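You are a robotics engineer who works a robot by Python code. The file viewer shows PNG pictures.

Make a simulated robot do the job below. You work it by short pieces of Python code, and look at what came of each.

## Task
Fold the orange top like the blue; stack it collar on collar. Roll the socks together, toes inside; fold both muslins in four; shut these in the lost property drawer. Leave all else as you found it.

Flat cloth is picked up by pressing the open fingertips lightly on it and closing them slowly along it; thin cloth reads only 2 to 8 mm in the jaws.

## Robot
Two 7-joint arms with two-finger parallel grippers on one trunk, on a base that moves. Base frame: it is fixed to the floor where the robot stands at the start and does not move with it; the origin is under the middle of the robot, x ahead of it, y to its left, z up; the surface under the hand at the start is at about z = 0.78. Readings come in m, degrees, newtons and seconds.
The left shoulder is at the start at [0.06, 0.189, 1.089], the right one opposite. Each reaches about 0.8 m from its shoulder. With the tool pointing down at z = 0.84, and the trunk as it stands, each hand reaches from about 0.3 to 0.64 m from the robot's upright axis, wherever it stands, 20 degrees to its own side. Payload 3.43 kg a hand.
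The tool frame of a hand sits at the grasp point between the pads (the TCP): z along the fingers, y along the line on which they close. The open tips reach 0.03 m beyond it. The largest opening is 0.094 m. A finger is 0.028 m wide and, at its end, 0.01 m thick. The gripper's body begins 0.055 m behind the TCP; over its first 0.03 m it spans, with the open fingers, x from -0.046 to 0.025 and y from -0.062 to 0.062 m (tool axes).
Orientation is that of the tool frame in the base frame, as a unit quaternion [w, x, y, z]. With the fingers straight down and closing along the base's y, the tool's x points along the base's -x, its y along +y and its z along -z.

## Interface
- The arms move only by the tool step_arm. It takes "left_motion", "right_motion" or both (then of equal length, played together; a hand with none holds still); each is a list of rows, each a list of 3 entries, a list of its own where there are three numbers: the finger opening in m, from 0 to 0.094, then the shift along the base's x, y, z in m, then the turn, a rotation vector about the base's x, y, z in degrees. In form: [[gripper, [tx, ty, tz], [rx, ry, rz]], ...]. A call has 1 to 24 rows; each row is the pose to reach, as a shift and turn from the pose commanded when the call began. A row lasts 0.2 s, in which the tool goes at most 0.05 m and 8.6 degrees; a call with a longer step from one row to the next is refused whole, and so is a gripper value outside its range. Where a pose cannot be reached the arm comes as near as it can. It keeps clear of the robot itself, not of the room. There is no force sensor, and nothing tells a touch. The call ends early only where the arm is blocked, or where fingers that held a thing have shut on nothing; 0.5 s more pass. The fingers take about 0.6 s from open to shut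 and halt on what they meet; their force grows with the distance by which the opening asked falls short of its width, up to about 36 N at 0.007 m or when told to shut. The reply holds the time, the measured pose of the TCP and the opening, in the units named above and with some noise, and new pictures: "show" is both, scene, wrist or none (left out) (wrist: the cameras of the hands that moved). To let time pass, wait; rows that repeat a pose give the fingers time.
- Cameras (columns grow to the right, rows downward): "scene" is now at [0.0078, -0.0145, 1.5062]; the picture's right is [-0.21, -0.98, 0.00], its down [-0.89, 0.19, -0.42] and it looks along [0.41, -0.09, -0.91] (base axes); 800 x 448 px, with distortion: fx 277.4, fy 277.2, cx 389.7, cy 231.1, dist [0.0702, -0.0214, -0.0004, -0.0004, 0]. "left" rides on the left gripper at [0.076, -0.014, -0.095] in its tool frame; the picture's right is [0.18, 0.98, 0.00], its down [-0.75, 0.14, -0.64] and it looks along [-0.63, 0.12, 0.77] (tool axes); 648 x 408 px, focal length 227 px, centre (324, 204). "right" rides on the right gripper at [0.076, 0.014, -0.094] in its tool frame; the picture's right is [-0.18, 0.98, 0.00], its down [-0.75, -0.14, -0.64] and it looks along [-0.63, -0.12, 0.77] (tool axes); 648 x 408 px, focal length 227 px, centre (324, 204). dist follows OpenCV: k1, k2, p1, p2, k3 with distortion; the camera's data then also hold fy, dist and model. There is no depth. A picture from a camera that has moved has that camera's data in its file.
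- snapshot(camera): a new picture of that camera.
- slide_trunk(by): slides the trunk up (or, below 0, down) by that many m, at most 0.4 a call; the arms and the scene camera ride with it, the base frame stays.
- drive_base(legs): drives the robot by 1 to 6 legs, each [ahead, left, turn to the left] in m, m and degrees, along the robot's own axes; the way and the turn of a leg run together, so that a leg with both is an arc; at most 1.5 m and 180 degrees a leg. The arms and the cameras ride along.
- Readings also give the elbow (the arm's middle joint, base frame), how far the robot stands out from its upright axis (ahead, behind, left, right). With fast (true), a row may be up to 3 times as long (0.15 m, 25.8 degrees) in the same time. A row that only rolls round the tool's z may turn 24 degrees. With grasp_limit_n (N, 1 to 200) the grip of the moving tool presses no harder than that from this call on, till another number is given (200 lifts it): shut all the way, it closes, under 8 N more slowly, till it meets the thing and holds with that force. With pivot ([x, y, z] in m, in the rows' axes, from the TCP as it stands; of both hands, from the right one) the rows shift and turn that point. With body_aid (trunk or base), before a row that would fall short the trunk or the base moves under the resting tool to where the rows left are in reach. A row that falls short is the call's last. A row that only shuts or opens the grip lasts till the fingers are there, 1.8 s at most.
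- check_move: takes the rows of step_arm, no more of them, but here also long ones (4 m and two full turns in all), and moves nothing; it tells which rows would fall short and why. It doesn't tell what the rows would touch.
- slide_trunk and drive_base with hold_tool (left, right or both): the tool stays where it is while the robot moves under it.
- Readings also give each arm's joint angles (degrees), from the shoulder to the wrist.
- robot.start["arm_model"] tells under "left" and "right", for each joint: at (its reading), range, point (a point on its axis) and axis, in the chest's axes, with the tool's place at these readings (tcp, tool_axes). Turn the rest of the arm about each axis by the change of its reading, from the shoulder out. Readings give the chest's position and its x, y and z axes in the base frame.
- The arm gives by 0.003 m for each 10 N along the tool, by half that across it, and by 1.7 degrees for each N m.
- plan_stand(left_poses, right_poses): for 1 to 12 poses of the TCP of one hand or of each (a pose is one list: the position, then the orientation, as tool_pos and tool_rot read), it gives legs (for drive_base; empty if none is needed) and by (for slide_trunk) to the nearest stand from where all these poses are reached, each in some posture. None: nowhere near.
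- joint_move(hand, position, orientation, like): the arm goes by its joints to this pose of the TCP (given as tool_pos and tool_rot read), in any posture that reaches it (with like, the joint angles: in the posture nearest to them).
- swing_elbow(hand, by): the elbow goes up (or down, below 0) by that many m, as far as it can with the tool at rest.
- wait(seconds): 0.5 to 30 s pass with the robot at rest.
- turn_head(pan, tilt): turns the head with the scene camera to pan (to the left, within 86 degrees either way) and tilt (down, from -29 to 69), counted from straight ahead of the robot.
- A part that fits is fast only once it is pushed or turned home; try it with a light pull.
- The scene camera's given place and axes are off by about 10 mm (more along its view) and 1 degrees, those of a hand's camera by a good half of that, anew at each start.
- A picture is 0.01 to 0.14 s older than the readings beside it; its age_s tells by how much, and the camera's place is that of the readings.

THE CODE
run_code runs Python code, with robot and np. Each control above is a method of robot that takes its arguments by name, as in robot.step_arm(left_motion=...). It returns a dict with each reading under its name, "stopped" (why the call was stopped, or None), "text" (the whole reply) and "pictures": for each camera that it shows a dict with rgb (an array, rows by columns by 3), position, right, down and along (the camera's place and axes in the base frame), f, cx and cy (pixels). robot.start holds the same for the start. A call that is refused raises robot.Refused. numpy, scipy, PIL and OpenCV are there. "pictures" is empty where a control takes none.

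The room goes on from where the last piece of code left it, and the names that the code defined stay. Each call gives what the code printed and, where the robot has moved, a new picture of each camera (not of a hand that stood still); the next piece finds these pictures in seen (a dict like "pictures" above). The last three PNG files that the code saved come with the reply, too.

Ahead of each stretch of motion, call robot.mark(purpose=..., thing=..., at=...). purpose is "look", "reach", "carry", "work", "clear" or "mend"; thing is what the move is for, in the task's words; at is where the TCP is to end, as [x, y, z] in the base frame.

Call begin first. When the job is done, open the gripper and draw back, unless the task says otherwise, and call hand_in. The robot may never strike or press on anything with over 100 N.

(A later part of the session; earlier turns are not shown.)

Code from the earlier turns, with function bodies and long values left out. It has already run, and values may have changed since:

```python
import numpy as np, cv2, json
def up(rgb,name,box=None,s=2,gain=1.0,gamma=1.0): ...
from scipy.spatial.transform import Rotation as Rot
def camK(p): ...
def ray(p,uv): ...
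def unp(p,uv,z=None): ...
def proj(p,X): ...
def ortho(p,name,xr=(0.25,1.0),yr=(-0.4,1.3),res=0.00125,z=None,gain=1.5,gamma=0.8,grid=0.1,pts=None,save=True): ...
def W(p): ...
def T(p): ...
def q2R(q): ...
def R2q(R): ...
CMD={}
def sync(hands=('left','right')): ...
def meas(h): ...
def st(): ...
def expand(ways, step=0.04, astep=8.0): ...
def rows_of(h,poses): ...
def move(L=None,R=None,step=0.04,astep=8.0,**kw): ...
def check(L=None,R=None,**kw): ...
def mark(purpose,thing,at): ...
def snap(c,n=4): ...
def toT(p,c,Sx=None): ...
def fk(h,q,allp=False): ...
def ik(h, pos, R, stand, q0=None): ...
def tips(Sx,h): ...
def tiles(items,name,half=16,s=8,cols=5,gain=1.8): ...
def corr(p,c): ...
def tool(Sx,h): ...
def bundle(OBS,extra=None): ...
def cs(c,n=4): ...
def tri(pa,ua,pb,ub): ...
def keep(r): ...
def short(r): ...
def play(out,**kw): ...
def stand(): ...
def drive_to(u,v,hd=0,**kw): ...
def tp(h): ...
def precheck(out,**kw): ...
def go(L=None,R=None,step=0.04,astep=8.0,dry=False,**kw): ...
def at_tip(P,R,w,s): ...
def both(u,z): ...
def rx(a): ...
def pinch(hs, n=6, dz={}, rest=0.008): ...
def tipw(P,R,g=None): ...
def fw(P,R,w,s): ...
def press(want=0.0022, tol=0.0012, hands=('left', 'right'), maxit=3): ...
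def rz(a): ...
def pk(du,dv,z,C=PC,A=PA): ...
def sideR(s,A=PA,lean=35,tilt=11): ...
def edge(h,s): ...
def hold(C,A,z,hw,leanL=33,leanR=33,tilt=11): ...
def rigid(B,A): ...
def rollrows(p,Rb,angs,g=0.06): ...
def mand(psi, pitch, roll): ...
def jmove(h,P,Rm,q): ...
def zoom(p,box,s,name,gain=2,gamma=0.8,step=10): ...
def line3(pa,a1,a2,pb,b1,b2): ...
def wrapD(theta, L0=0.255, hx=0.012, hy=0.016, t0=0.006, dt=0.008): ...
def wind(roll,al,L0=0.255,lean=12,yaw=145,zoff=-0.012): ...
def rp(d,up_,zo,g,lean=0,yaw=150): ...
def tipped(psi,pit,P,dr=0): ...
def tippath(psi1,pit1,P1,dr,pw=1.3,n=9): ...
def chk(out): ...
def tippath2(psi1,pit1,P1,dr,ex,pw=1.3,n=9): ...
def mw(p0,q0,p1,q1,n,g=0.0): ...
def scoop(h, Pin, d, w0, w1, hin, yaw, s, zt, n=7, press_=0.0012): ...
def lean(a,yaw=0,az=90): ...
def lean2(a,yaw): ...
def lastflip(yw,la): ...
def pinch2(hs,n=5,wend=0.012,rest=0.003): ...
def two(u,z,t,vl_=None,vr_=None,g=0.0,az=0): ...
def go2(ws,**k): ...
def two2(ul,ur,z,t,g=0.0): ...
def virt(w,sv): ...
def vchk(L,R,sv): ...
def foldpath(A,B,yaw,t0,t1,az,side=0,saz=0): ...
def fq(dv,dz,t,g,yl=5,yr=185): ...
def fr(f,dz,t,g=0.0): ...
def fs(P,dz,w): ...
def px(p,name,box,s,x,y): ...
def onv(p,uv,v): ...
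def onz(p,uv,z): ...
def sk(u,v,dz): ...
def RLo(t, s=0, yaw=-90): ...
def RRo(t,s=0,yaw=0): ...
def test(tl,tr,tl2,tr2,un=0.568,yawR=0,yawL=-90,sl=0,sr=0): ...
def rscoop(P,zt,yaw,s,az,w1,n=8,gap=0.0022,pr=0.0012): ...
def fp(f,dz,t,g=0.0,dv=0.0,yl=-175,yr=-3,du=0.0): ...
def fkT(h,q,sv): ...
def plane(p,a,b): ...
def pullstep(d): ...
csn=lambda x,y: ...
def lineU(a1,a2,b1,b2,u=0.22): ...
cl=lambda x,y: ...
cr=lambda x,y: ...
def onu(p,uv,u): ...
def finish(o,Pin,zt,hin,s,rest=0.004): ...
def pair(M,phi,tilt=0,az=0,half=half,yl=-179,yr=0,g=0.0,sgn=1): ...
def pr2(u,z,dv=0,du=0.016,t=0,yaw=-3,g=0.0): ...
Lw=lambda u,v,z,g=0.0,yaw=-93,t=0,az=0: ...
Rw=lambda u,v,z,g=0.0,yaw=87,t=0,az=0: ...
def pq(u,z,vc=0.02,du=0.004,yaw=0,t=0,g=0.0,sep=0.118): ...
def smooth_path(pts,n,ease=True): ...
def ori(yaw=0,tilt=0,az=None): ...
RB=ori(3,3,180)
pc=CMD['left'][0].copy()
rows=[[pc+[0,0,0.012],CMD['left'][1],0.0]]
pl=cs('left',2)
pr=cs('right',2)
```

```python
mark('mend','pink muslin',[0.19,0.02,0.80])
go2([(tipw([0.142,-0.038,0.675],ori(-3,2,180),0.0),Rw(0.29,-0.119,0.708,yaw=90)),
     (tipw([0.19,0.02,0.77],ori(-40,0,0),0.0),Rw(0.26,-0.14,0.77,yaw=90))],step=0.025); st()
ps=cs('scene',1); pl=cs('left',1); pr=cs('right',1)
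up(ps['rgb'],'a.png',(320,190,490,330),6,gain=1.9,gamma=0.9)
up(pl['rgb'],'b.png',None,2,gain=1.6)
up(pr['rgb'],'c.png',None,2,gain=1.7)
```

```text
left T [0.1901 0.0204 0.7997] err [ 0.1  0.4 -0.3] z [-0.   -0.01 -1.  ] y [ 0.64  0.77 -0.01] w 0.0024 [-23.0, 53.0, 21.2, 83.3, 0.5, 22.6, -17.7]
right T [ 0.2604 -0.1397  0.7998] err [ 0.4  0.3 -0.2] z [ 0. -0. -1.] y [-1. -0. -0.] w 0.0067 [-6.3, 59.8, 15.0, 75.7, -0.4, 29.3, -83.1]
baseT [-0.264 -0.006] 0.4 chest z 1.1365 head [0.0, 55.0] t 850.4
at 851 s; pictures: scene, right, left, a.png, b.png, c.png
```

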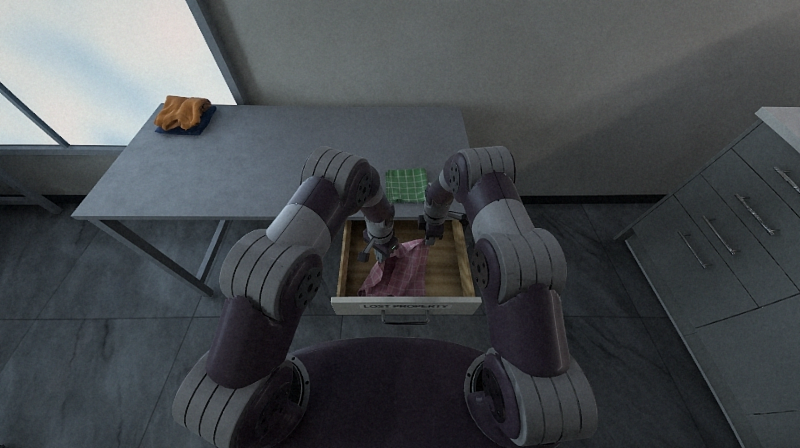

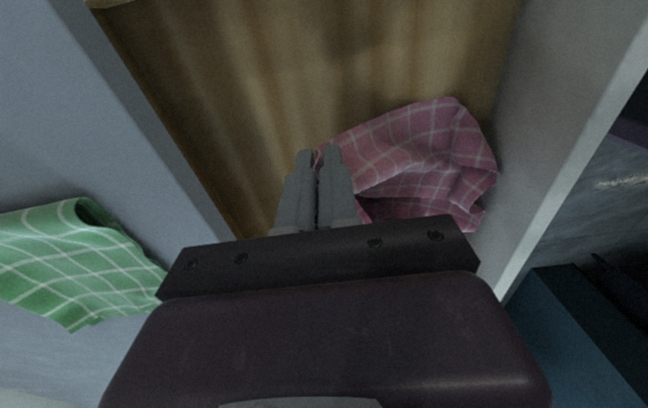

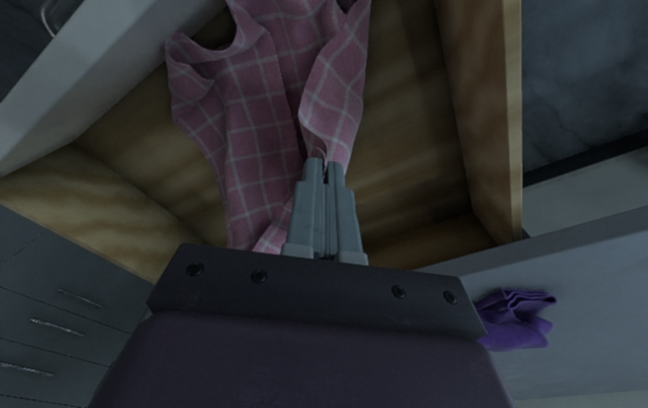

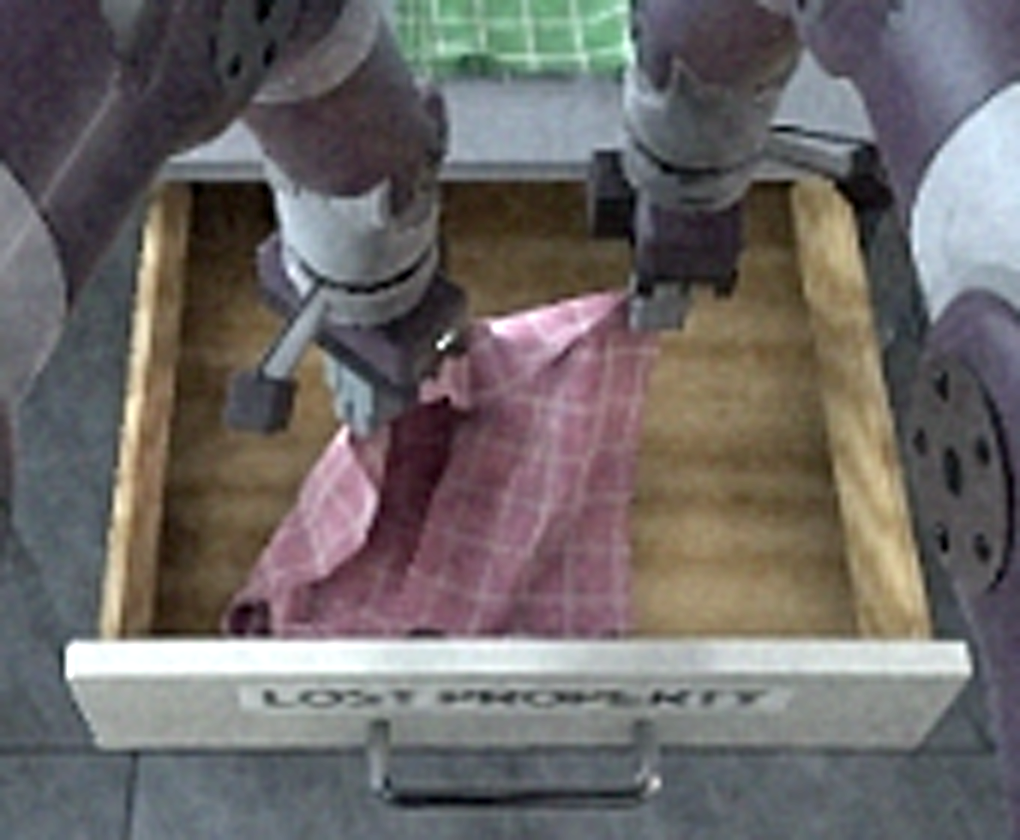

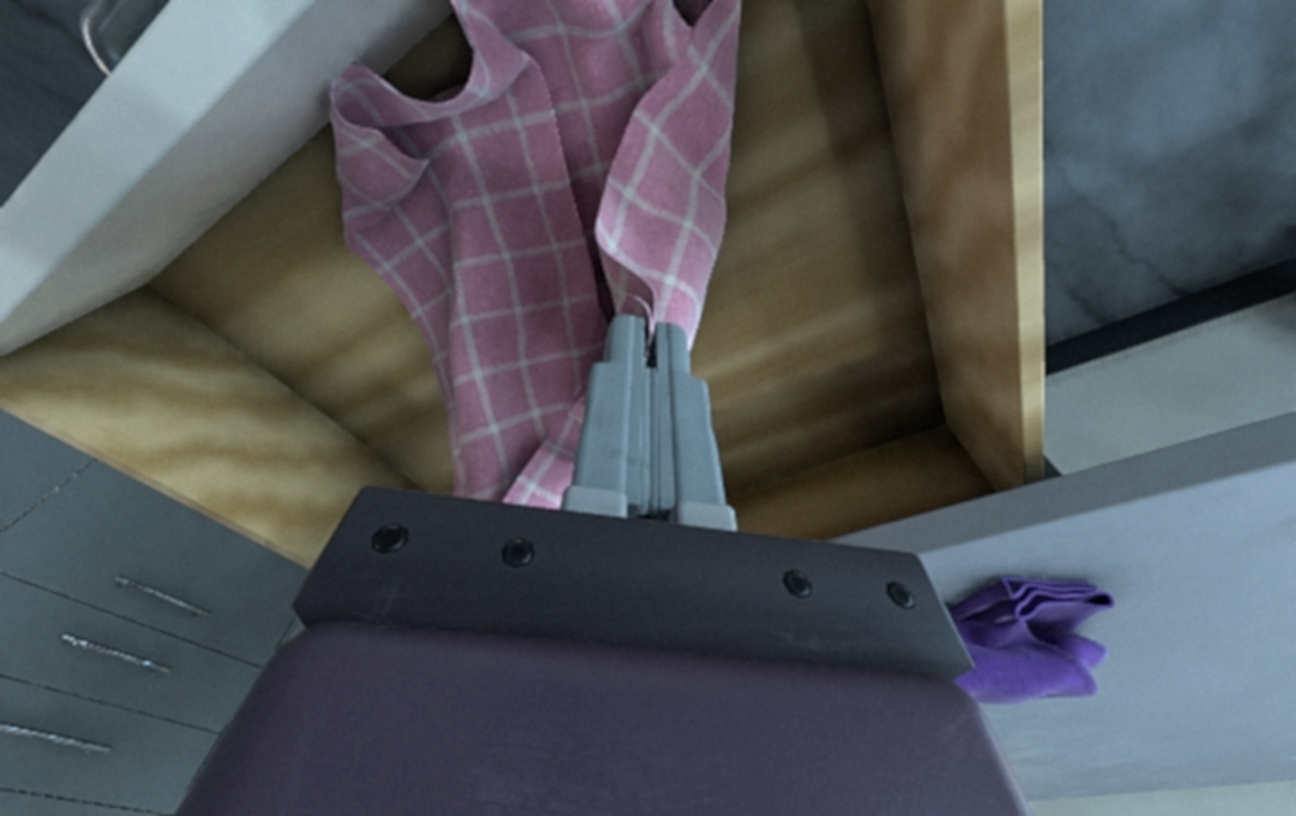

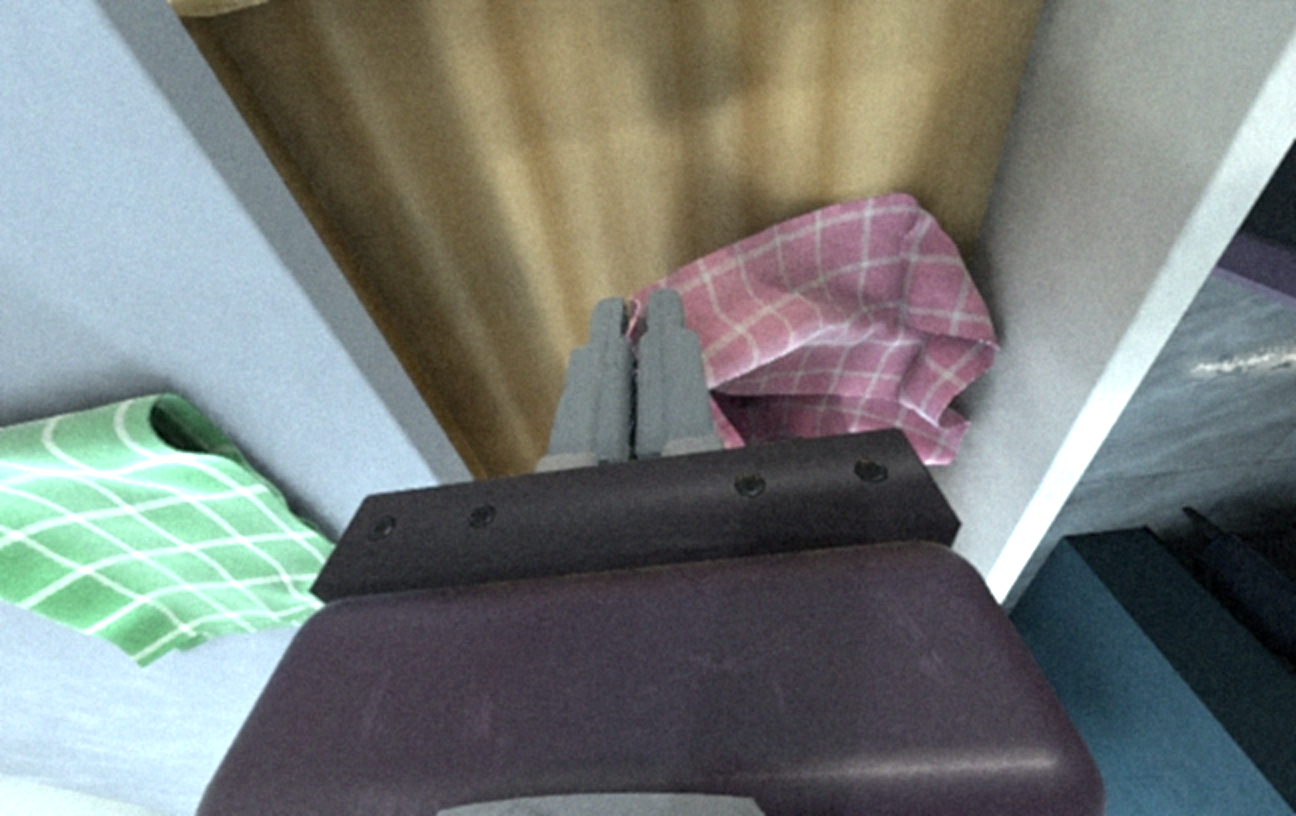

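```python
mark('mend','pink muslin',[0.12,-0.055,1.07])
go2([(tipw([0.19,0.05,0.86],ori(-70,0,0),0.0),Rw(0.215,-0.165,0.86,yaw=90)),pq(0.165,0.95,-0.055,0,sep=0.245),pq(0.14,1.01,-0.055,0,sep=0.25),pq(0.125,1.04,-0.055,0,sep=0.25)],step=[0.03,0.03,0.022,0.012]); st()
ps=cs('scene',1); pl=cs('left',1); pr=cs('right',1)
up(ps['rgb'],'a.png',(320,190,490,330),6,gain=1.9,gamma=0.9)
up(pl['rgb'],'b.png',(200,20,440,260),4,gain=1.5)
up(pr['rgb'],'c.png',(200,20,440,260),4,gain=1.7)
```

```text
left T [0.1245 0.0706 1.0696] err [-0.5  0.6  0.1] z [ 0.  0. -1.] y [1. 0. 0.] w 0.0024 [-19.7, 9.5, 13.0, 108.6, -0.1, 48.7, -70.4]
right T [ 0.1249 -0.1801  1.0705] err [-0.1 -0.1  0. ] z [ 0. -0. -1.] y [-1. -0. -0.] w 0.0067 [-2.0, 6.9, 12.0, 113.7, -0.4, 47.4, -87.5]
baseT [-0.264 -0.006] 0.4 chest z 1.1365 head [0.0, 55.0] t 853.9
at 854 s; pictures: scene, right, left, a.png, b.png, c.png
```

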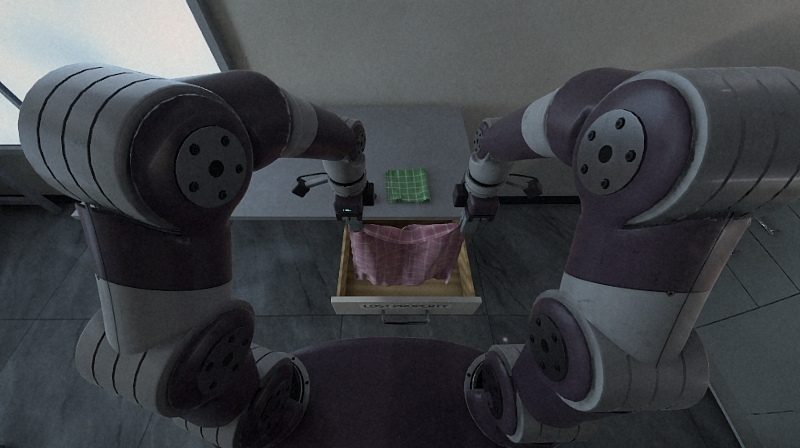

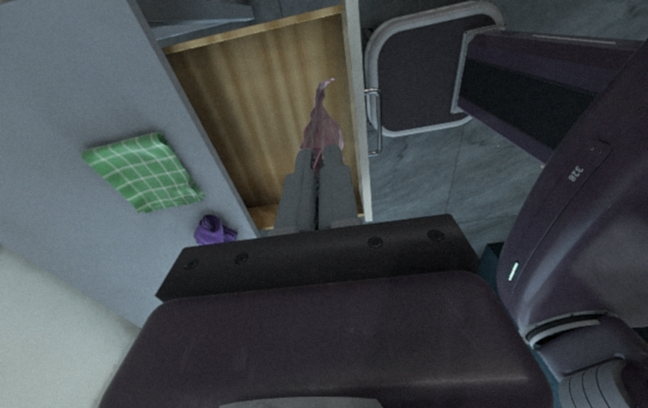

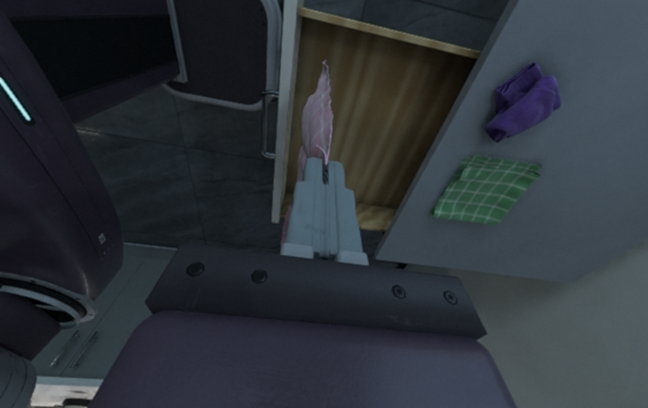

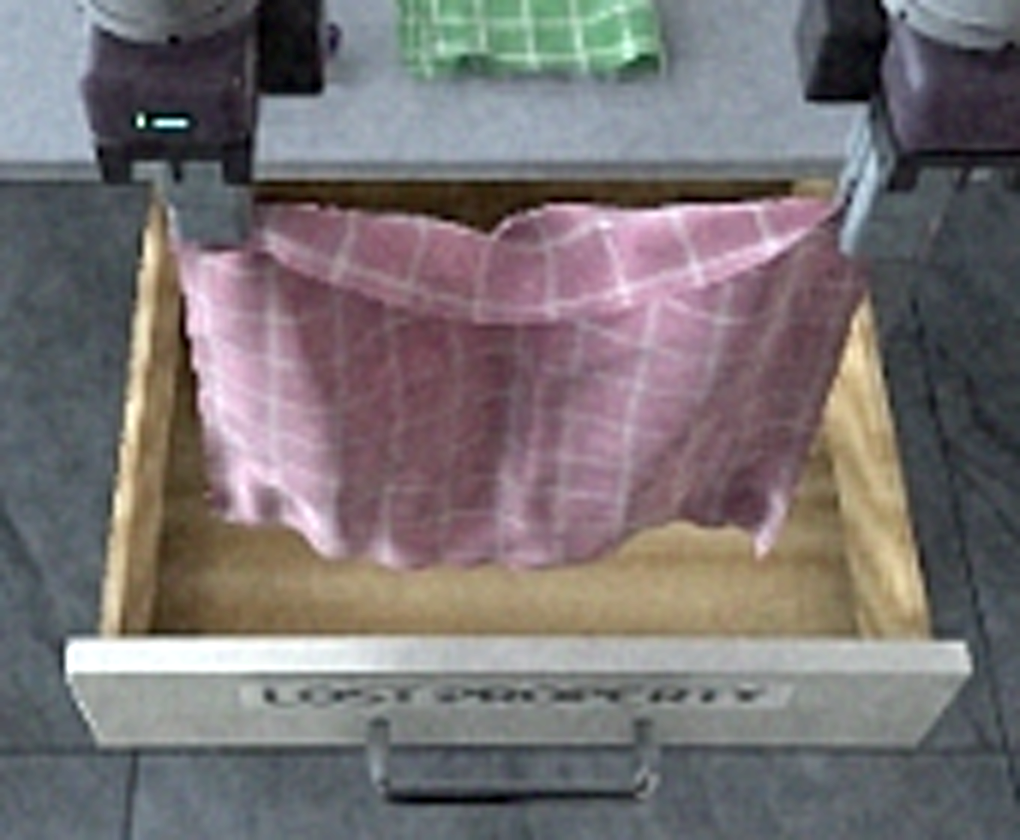

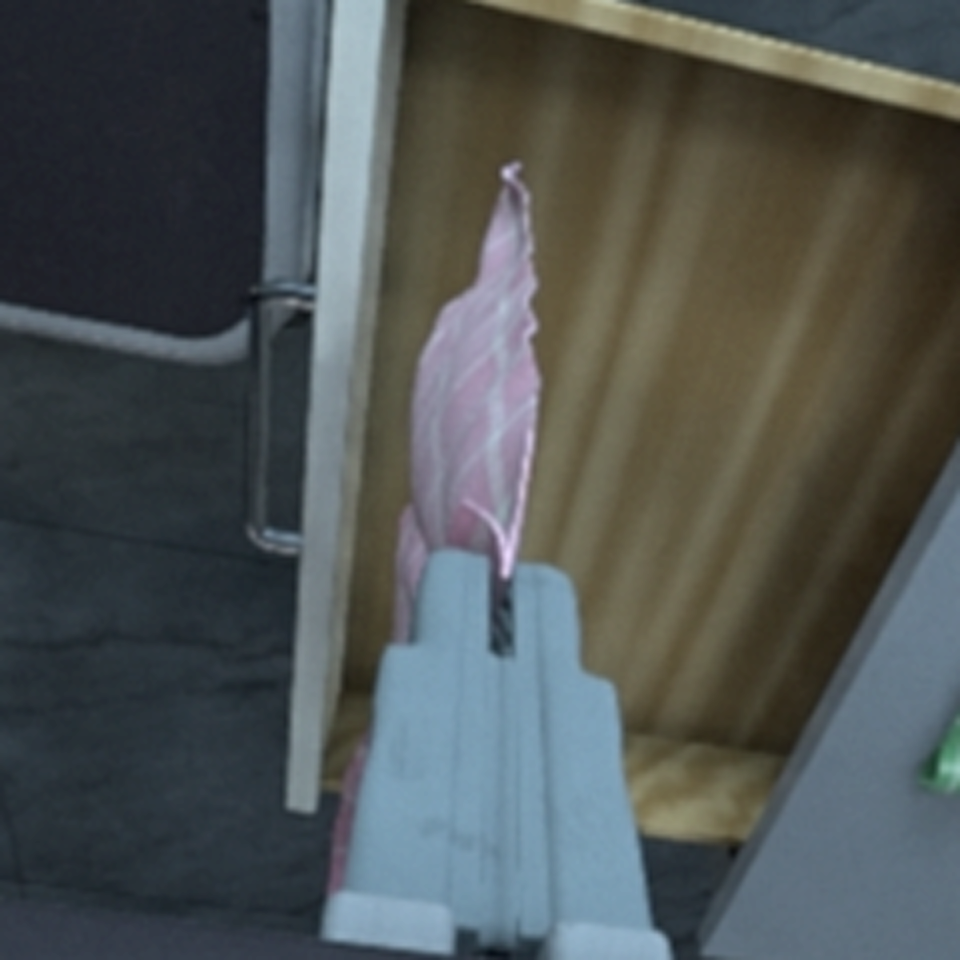

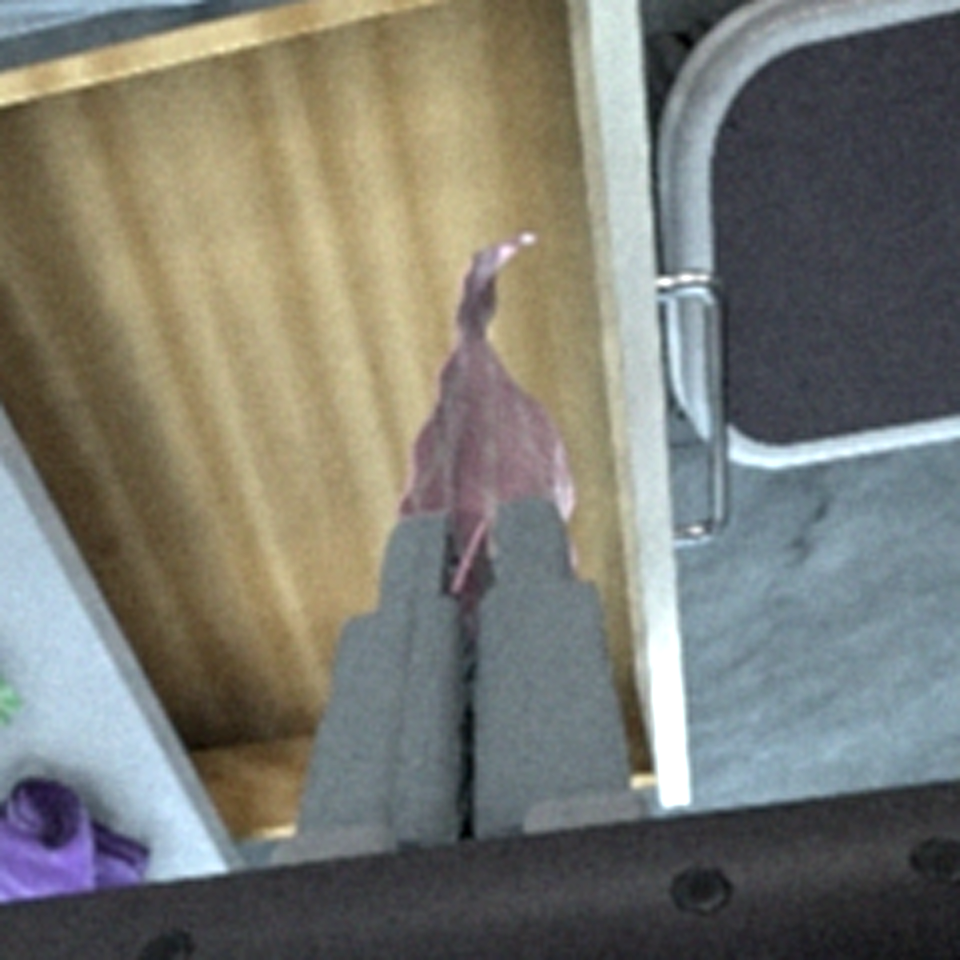

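```python
mark('work','pink muslin',[0.27,-0.055,0.84])
PA=smooth_path([(0.125,1.04),(0.10,1.065),(0.05,1.068),(0.022,1.05),(0.022,1.005)],9)
PB=smooth_path([(0.022,1.005),(0.07,0.965),(0.13,0.945),(0.18,0.915),(0.22,0.87),(0.25,0.83),(0.272,0.81)],16)
ws=[pq(u,z,-0.055,0.0,sep=0.25+0.01*min(1,(i+1)/5)) for i,(u,z) in enumerate(np.r_[PA,PB])]
go2(ws,step=0.048); st()
ps=cs('scene',1); pl=cs('left',1); pr=cs('right',1)
up(ps['rgb'],'a.png',(320,190,490,330),6,gain=1.9,gamma=0.9)
up(pl['rgb'],'b.png',None,2,gain=1.6)
up(pr['rgb'],'c.png',None,2,gain=1.7)
```

```text
left T [0.2721 0.0745 0.8394] err [ 0.1 -0.5 -0.1] z [-0.  0. -1.] y [ 1.  0. -0.] w 0.0024 [-13.4, 56.3, 16.1, 70.3, -0.1, 37.3, -76.6]
right T [ 0.2719 -0.1856  0.8397] err [-0.1 -0.6 -0.8] z [ 0. -0. -1.] y [-1. -0. -0.] w 0.0067 [-0.7, 54.0, 16.7, 74.8, -0.4, 34.4, -88.8]
baseT [-0.264 -0.006] 0.4 chest z 1.1364 head [0.0, 55.0] t 860.8
at 861 s; pictures: scene, right, left, a.png, b.png, c.png
```

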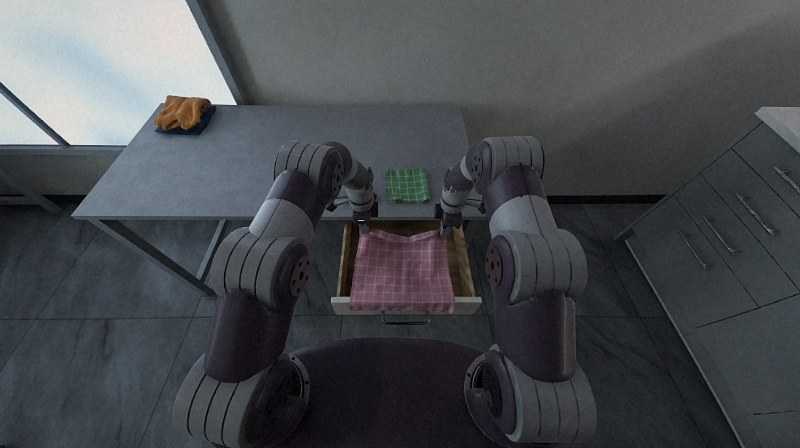

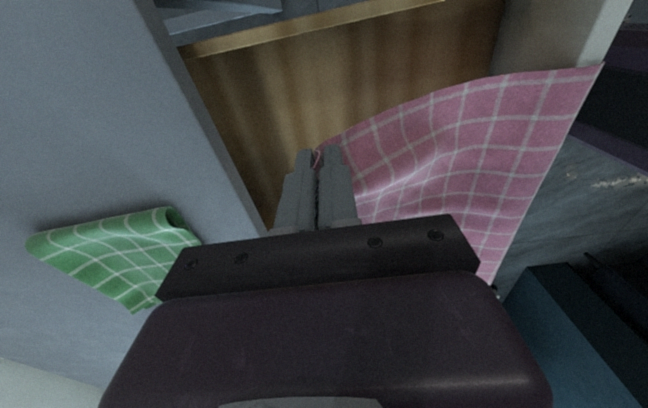

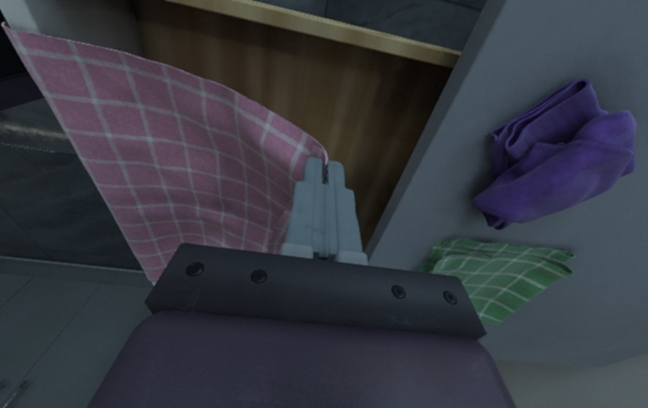

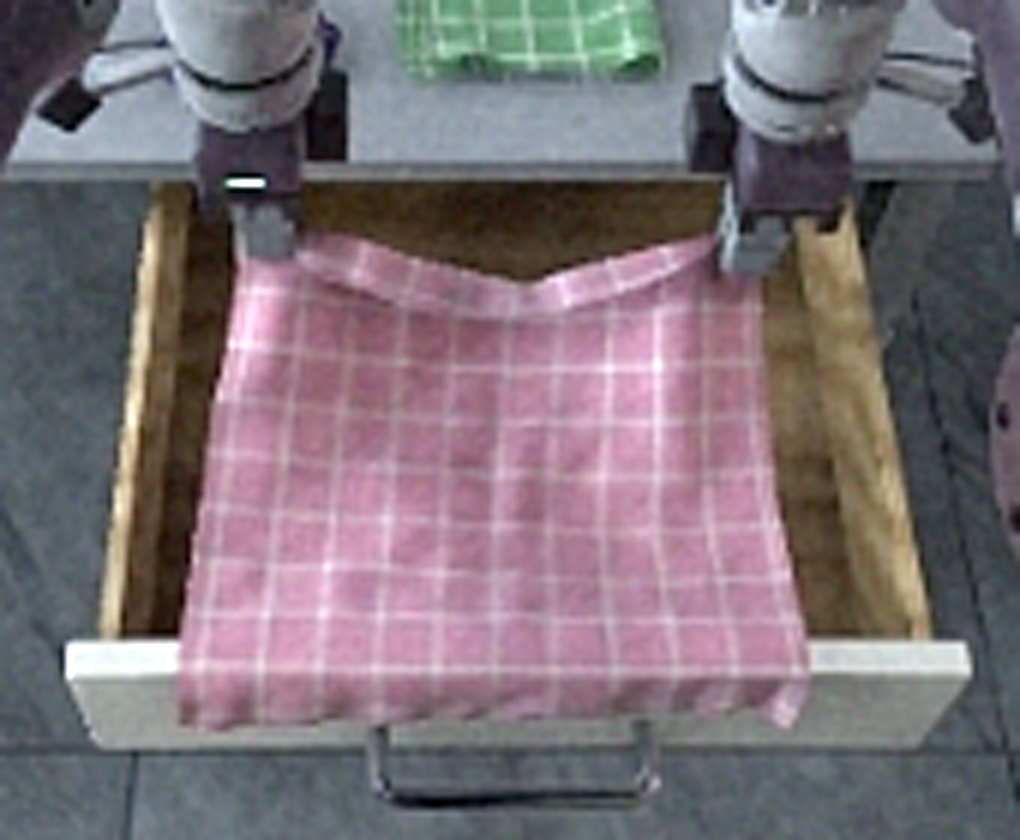

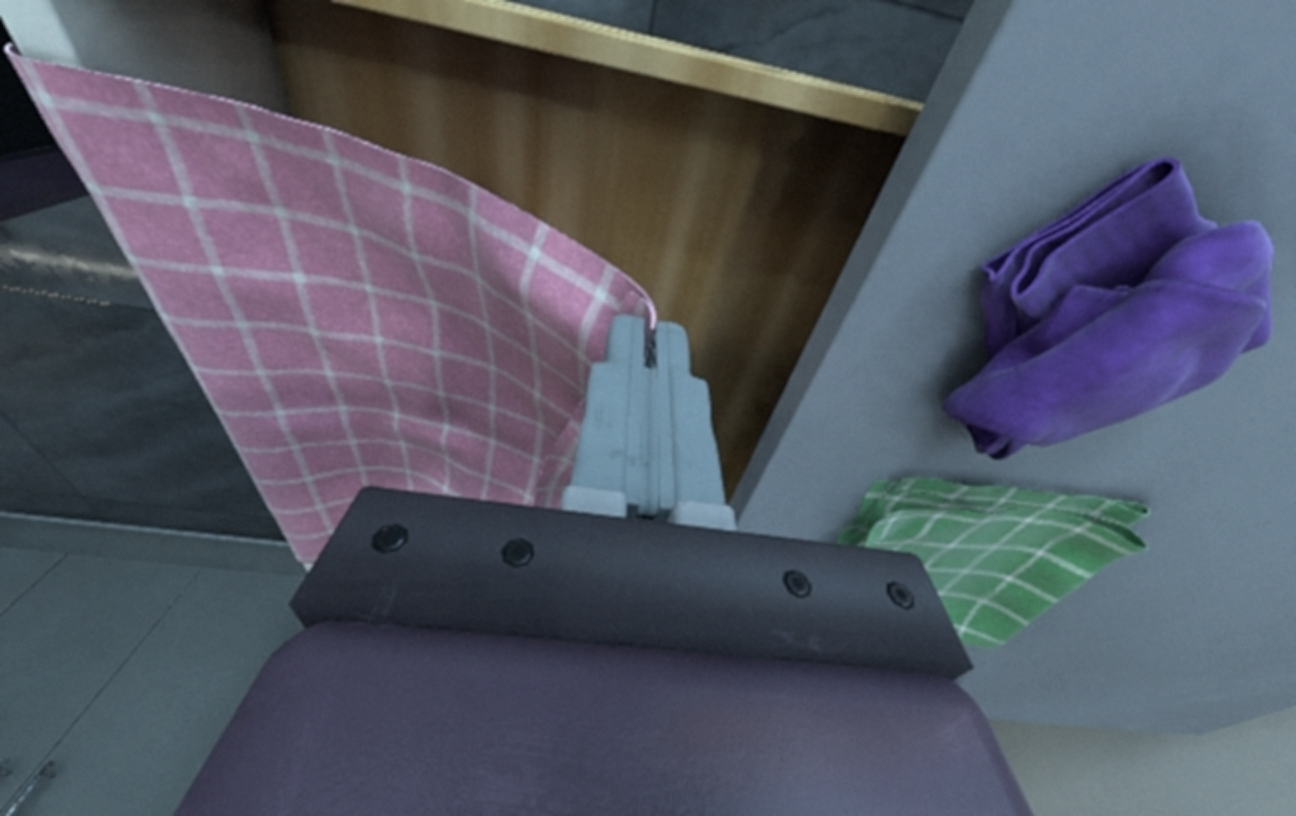

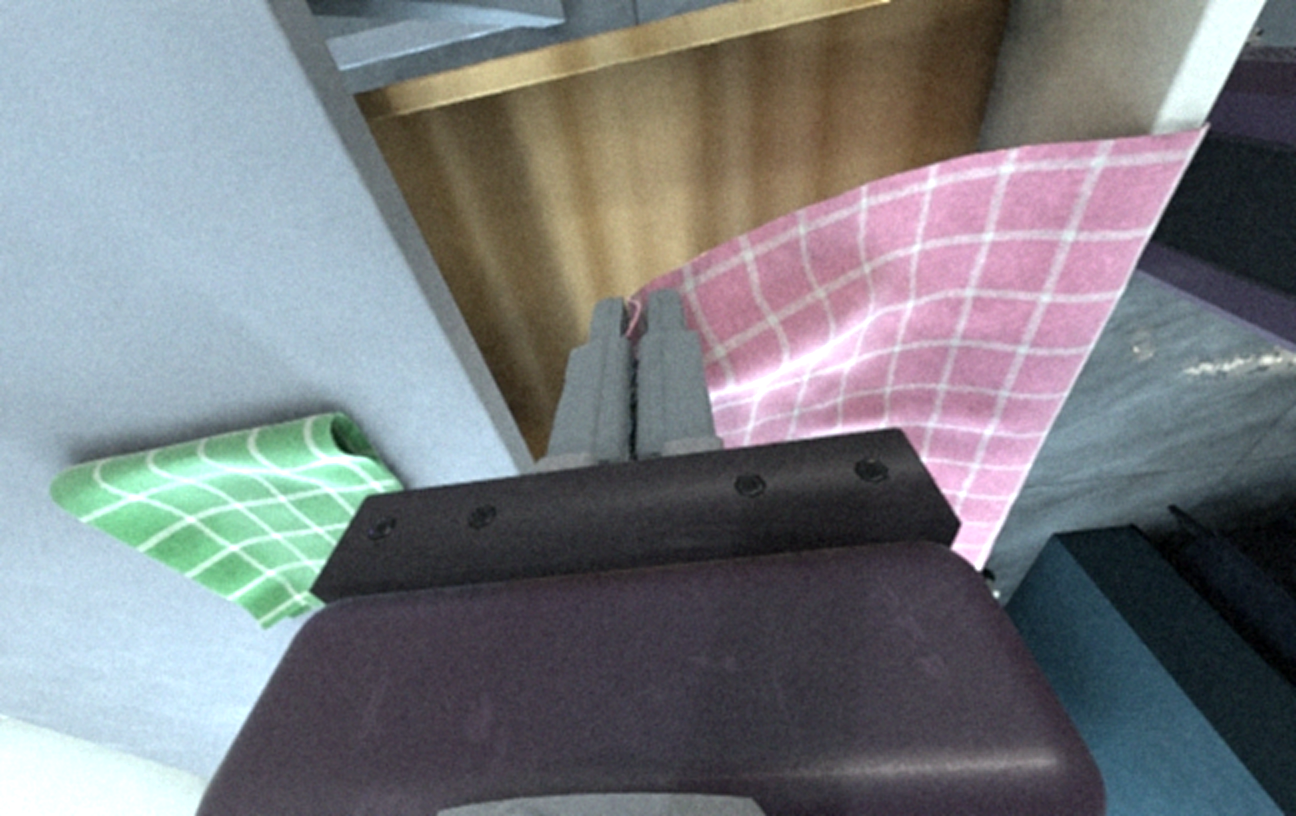

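```python
mark('work','pink muslin',[0.33,-0.055,0.82])
ws=[pq(u,z,-0.055,0.0,sep=s) for u,z,s in [(0.29,0.80,0.263),(0.31,0.793,0.266),(0.33,0.79,0.268)]]
go2(ws,step=0.011); st()
ps=cs('scene',1); pl=cs('left',1); pr=cs('right',1)
up(ps['rgb'],'a.png',(320,190,490,330),6,gain=1.9,gamma=0.9)
up(pl['rgb'],'b.png',None,2,gain=1.6)
up(pr['rgb'],'c.png',None,2,gain=1.7)
```

```text
left T [0.3301 0.0793 0.8197] err [0.1 0.3 0.2] z [ 0.  0. -1.] y [1. 0. 0.] w 0.0024 [-11.6, 72.5, 7.5, 51.0, -0.1, 48.8, -78.5]
right T [ 0.3305 -0.1894  0.82  ] err [ 0.5 -0.4 -0.5] z [ 0. -0. -1.] y [-1. -0. -0.] w 0.0019 [-0.2, 69.5, 8.7, 56.0, -0.4, 45.6, -89.4]
baseT [-0.264 -0.006] 0.4 chest z 1.1364 head [0.0, 55.0] t 863.6
at 864 s; pictures: scene, right, left, a.png, b.png, c.png
```

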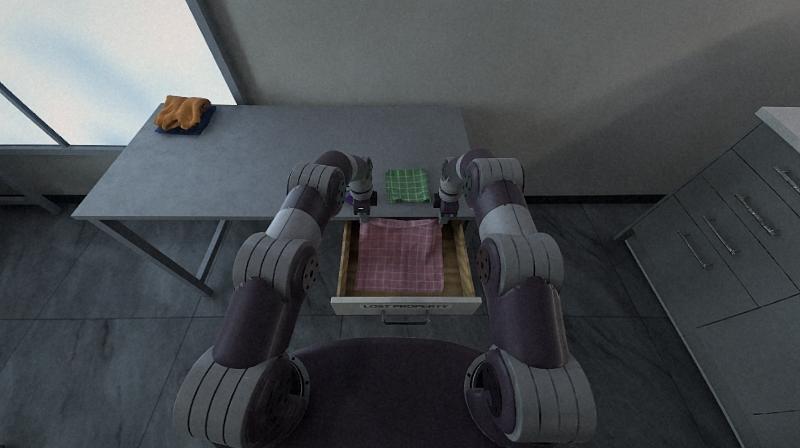

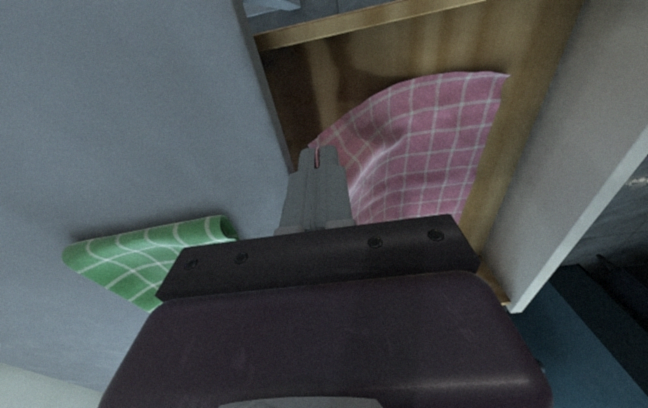

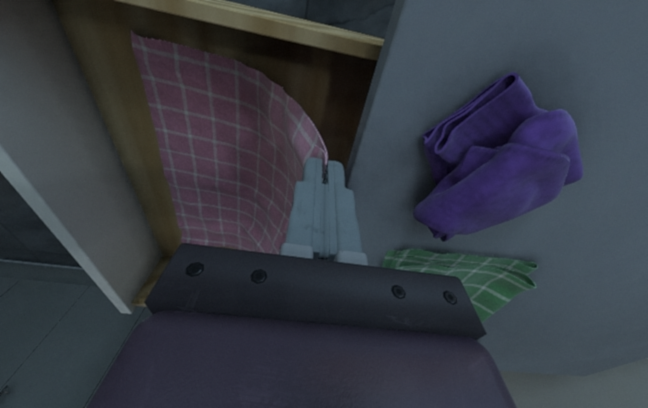

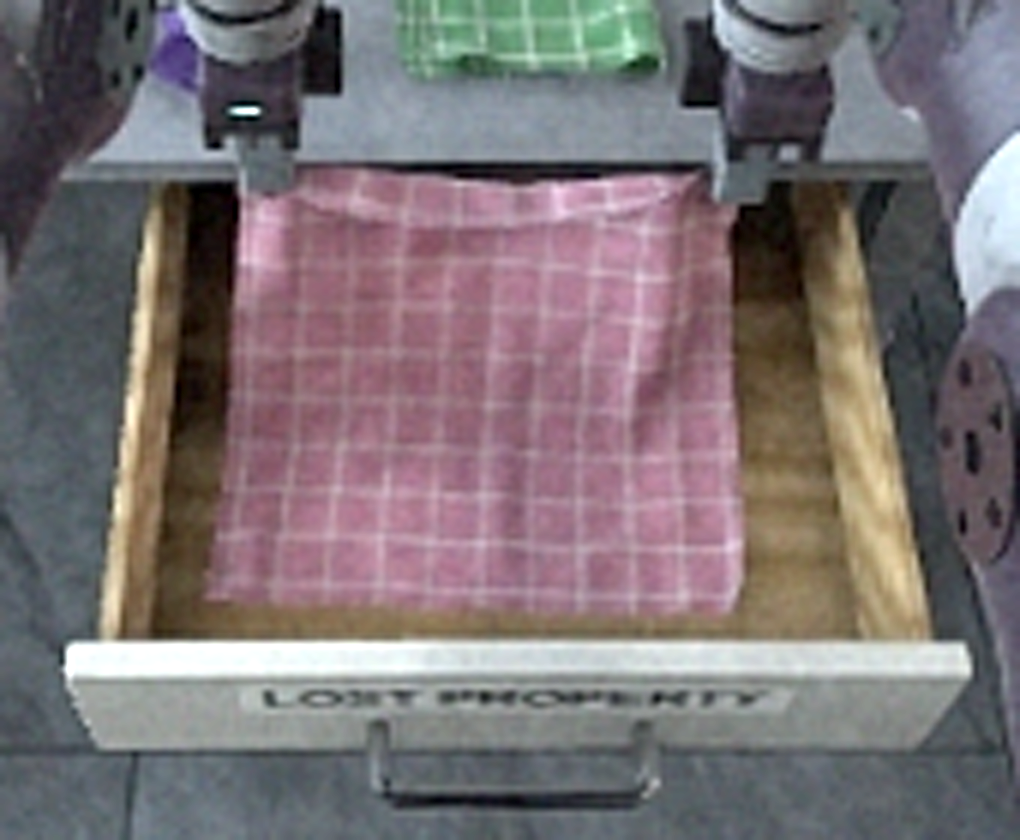

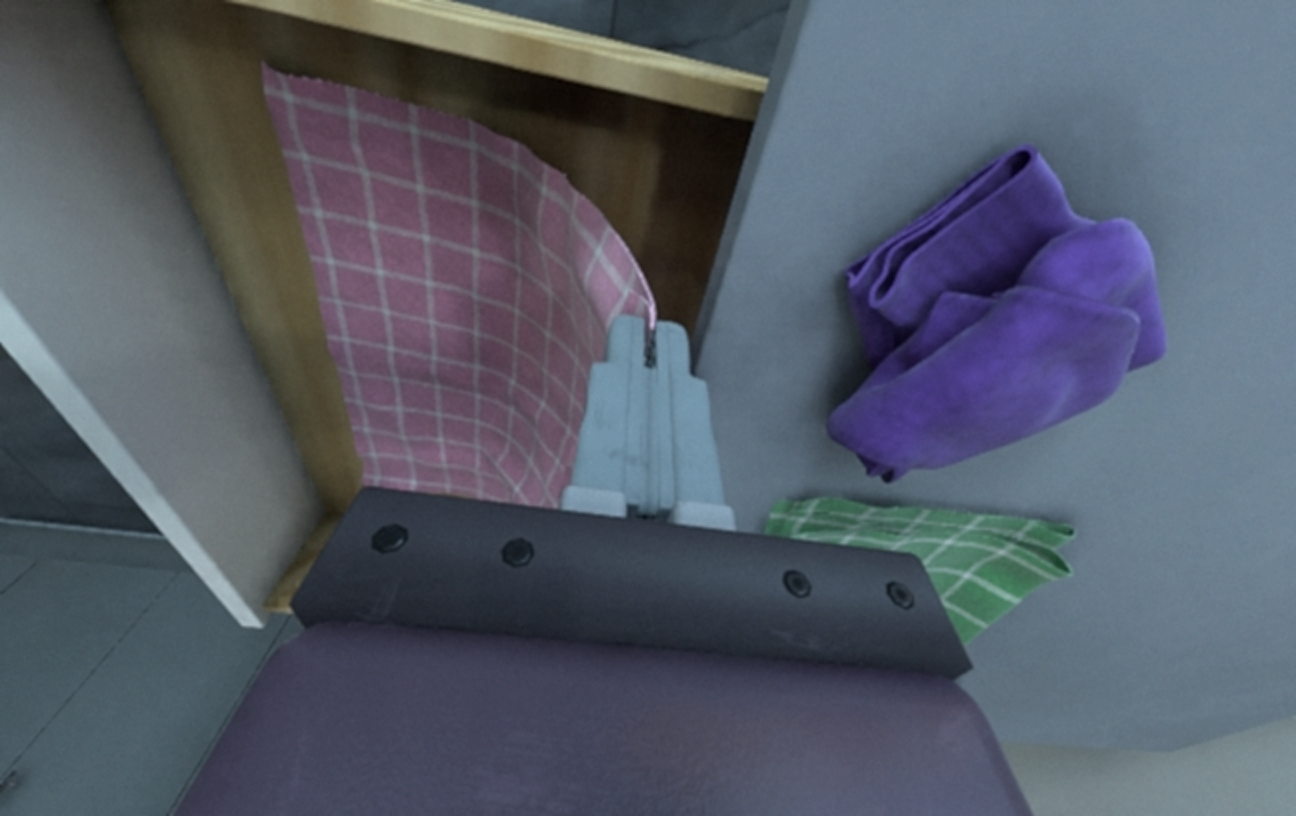

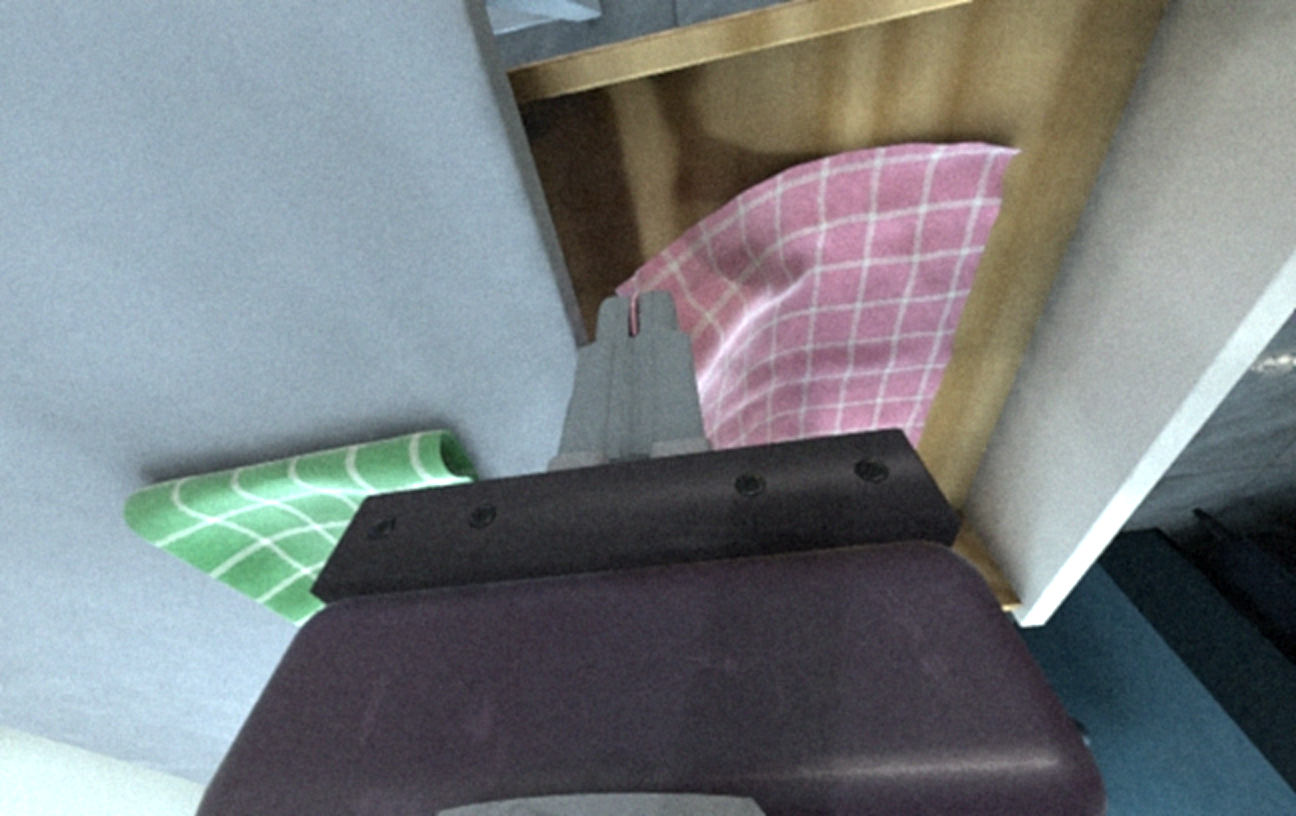

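```python
ps=cs('scene',4); pl=cs('left',3); pr=cs('right',3)
ortho(ps,'a.png',xr=(0.04,0.36),yr=(-0.27,0.16),res=0.0004,z=0.651,gain=2.0,grid=0.05)
up(pr['rgb'],'c.png',(260,100,400,220),7,gain=1.7)
up(pl['rgb'],'b.png',(260,100,400,220),7,gain=1.7)
print(onz(pl,(263/2,63/2),0.651),onz(pr,(1019/2,151/2),0.651))
st()
```

```text
[0.13732629 0.11385469 0.651     ] [ 0.1290161 -0.1839003  0.651    ]
left T [0.3301 0.0793 0.8197] err [0.1 0.3 0.2] z [ 0.  0. -1.] y [1. 0. 0.] w 0.0024 [-11.6, 72.5, 7.5, 51.0, -0.1, 48.8, -78.5]
right T [ 0.3305 -0.1894  0.82  ] err [ 0.5 -0.4 -0.5] z [ 0. -0. -1.] y [-1. -0. -0.] w 0.0019 [-0.2, 69.5, 8.7, 56.0, -0.4, 45.6, -89.4]
baseT [-0.264 -0.006] 0.4 chest z 1.1364 head [0.0, 55.0] t 863.6
at 864 s; pictures: a.png, c.png, b.png
```

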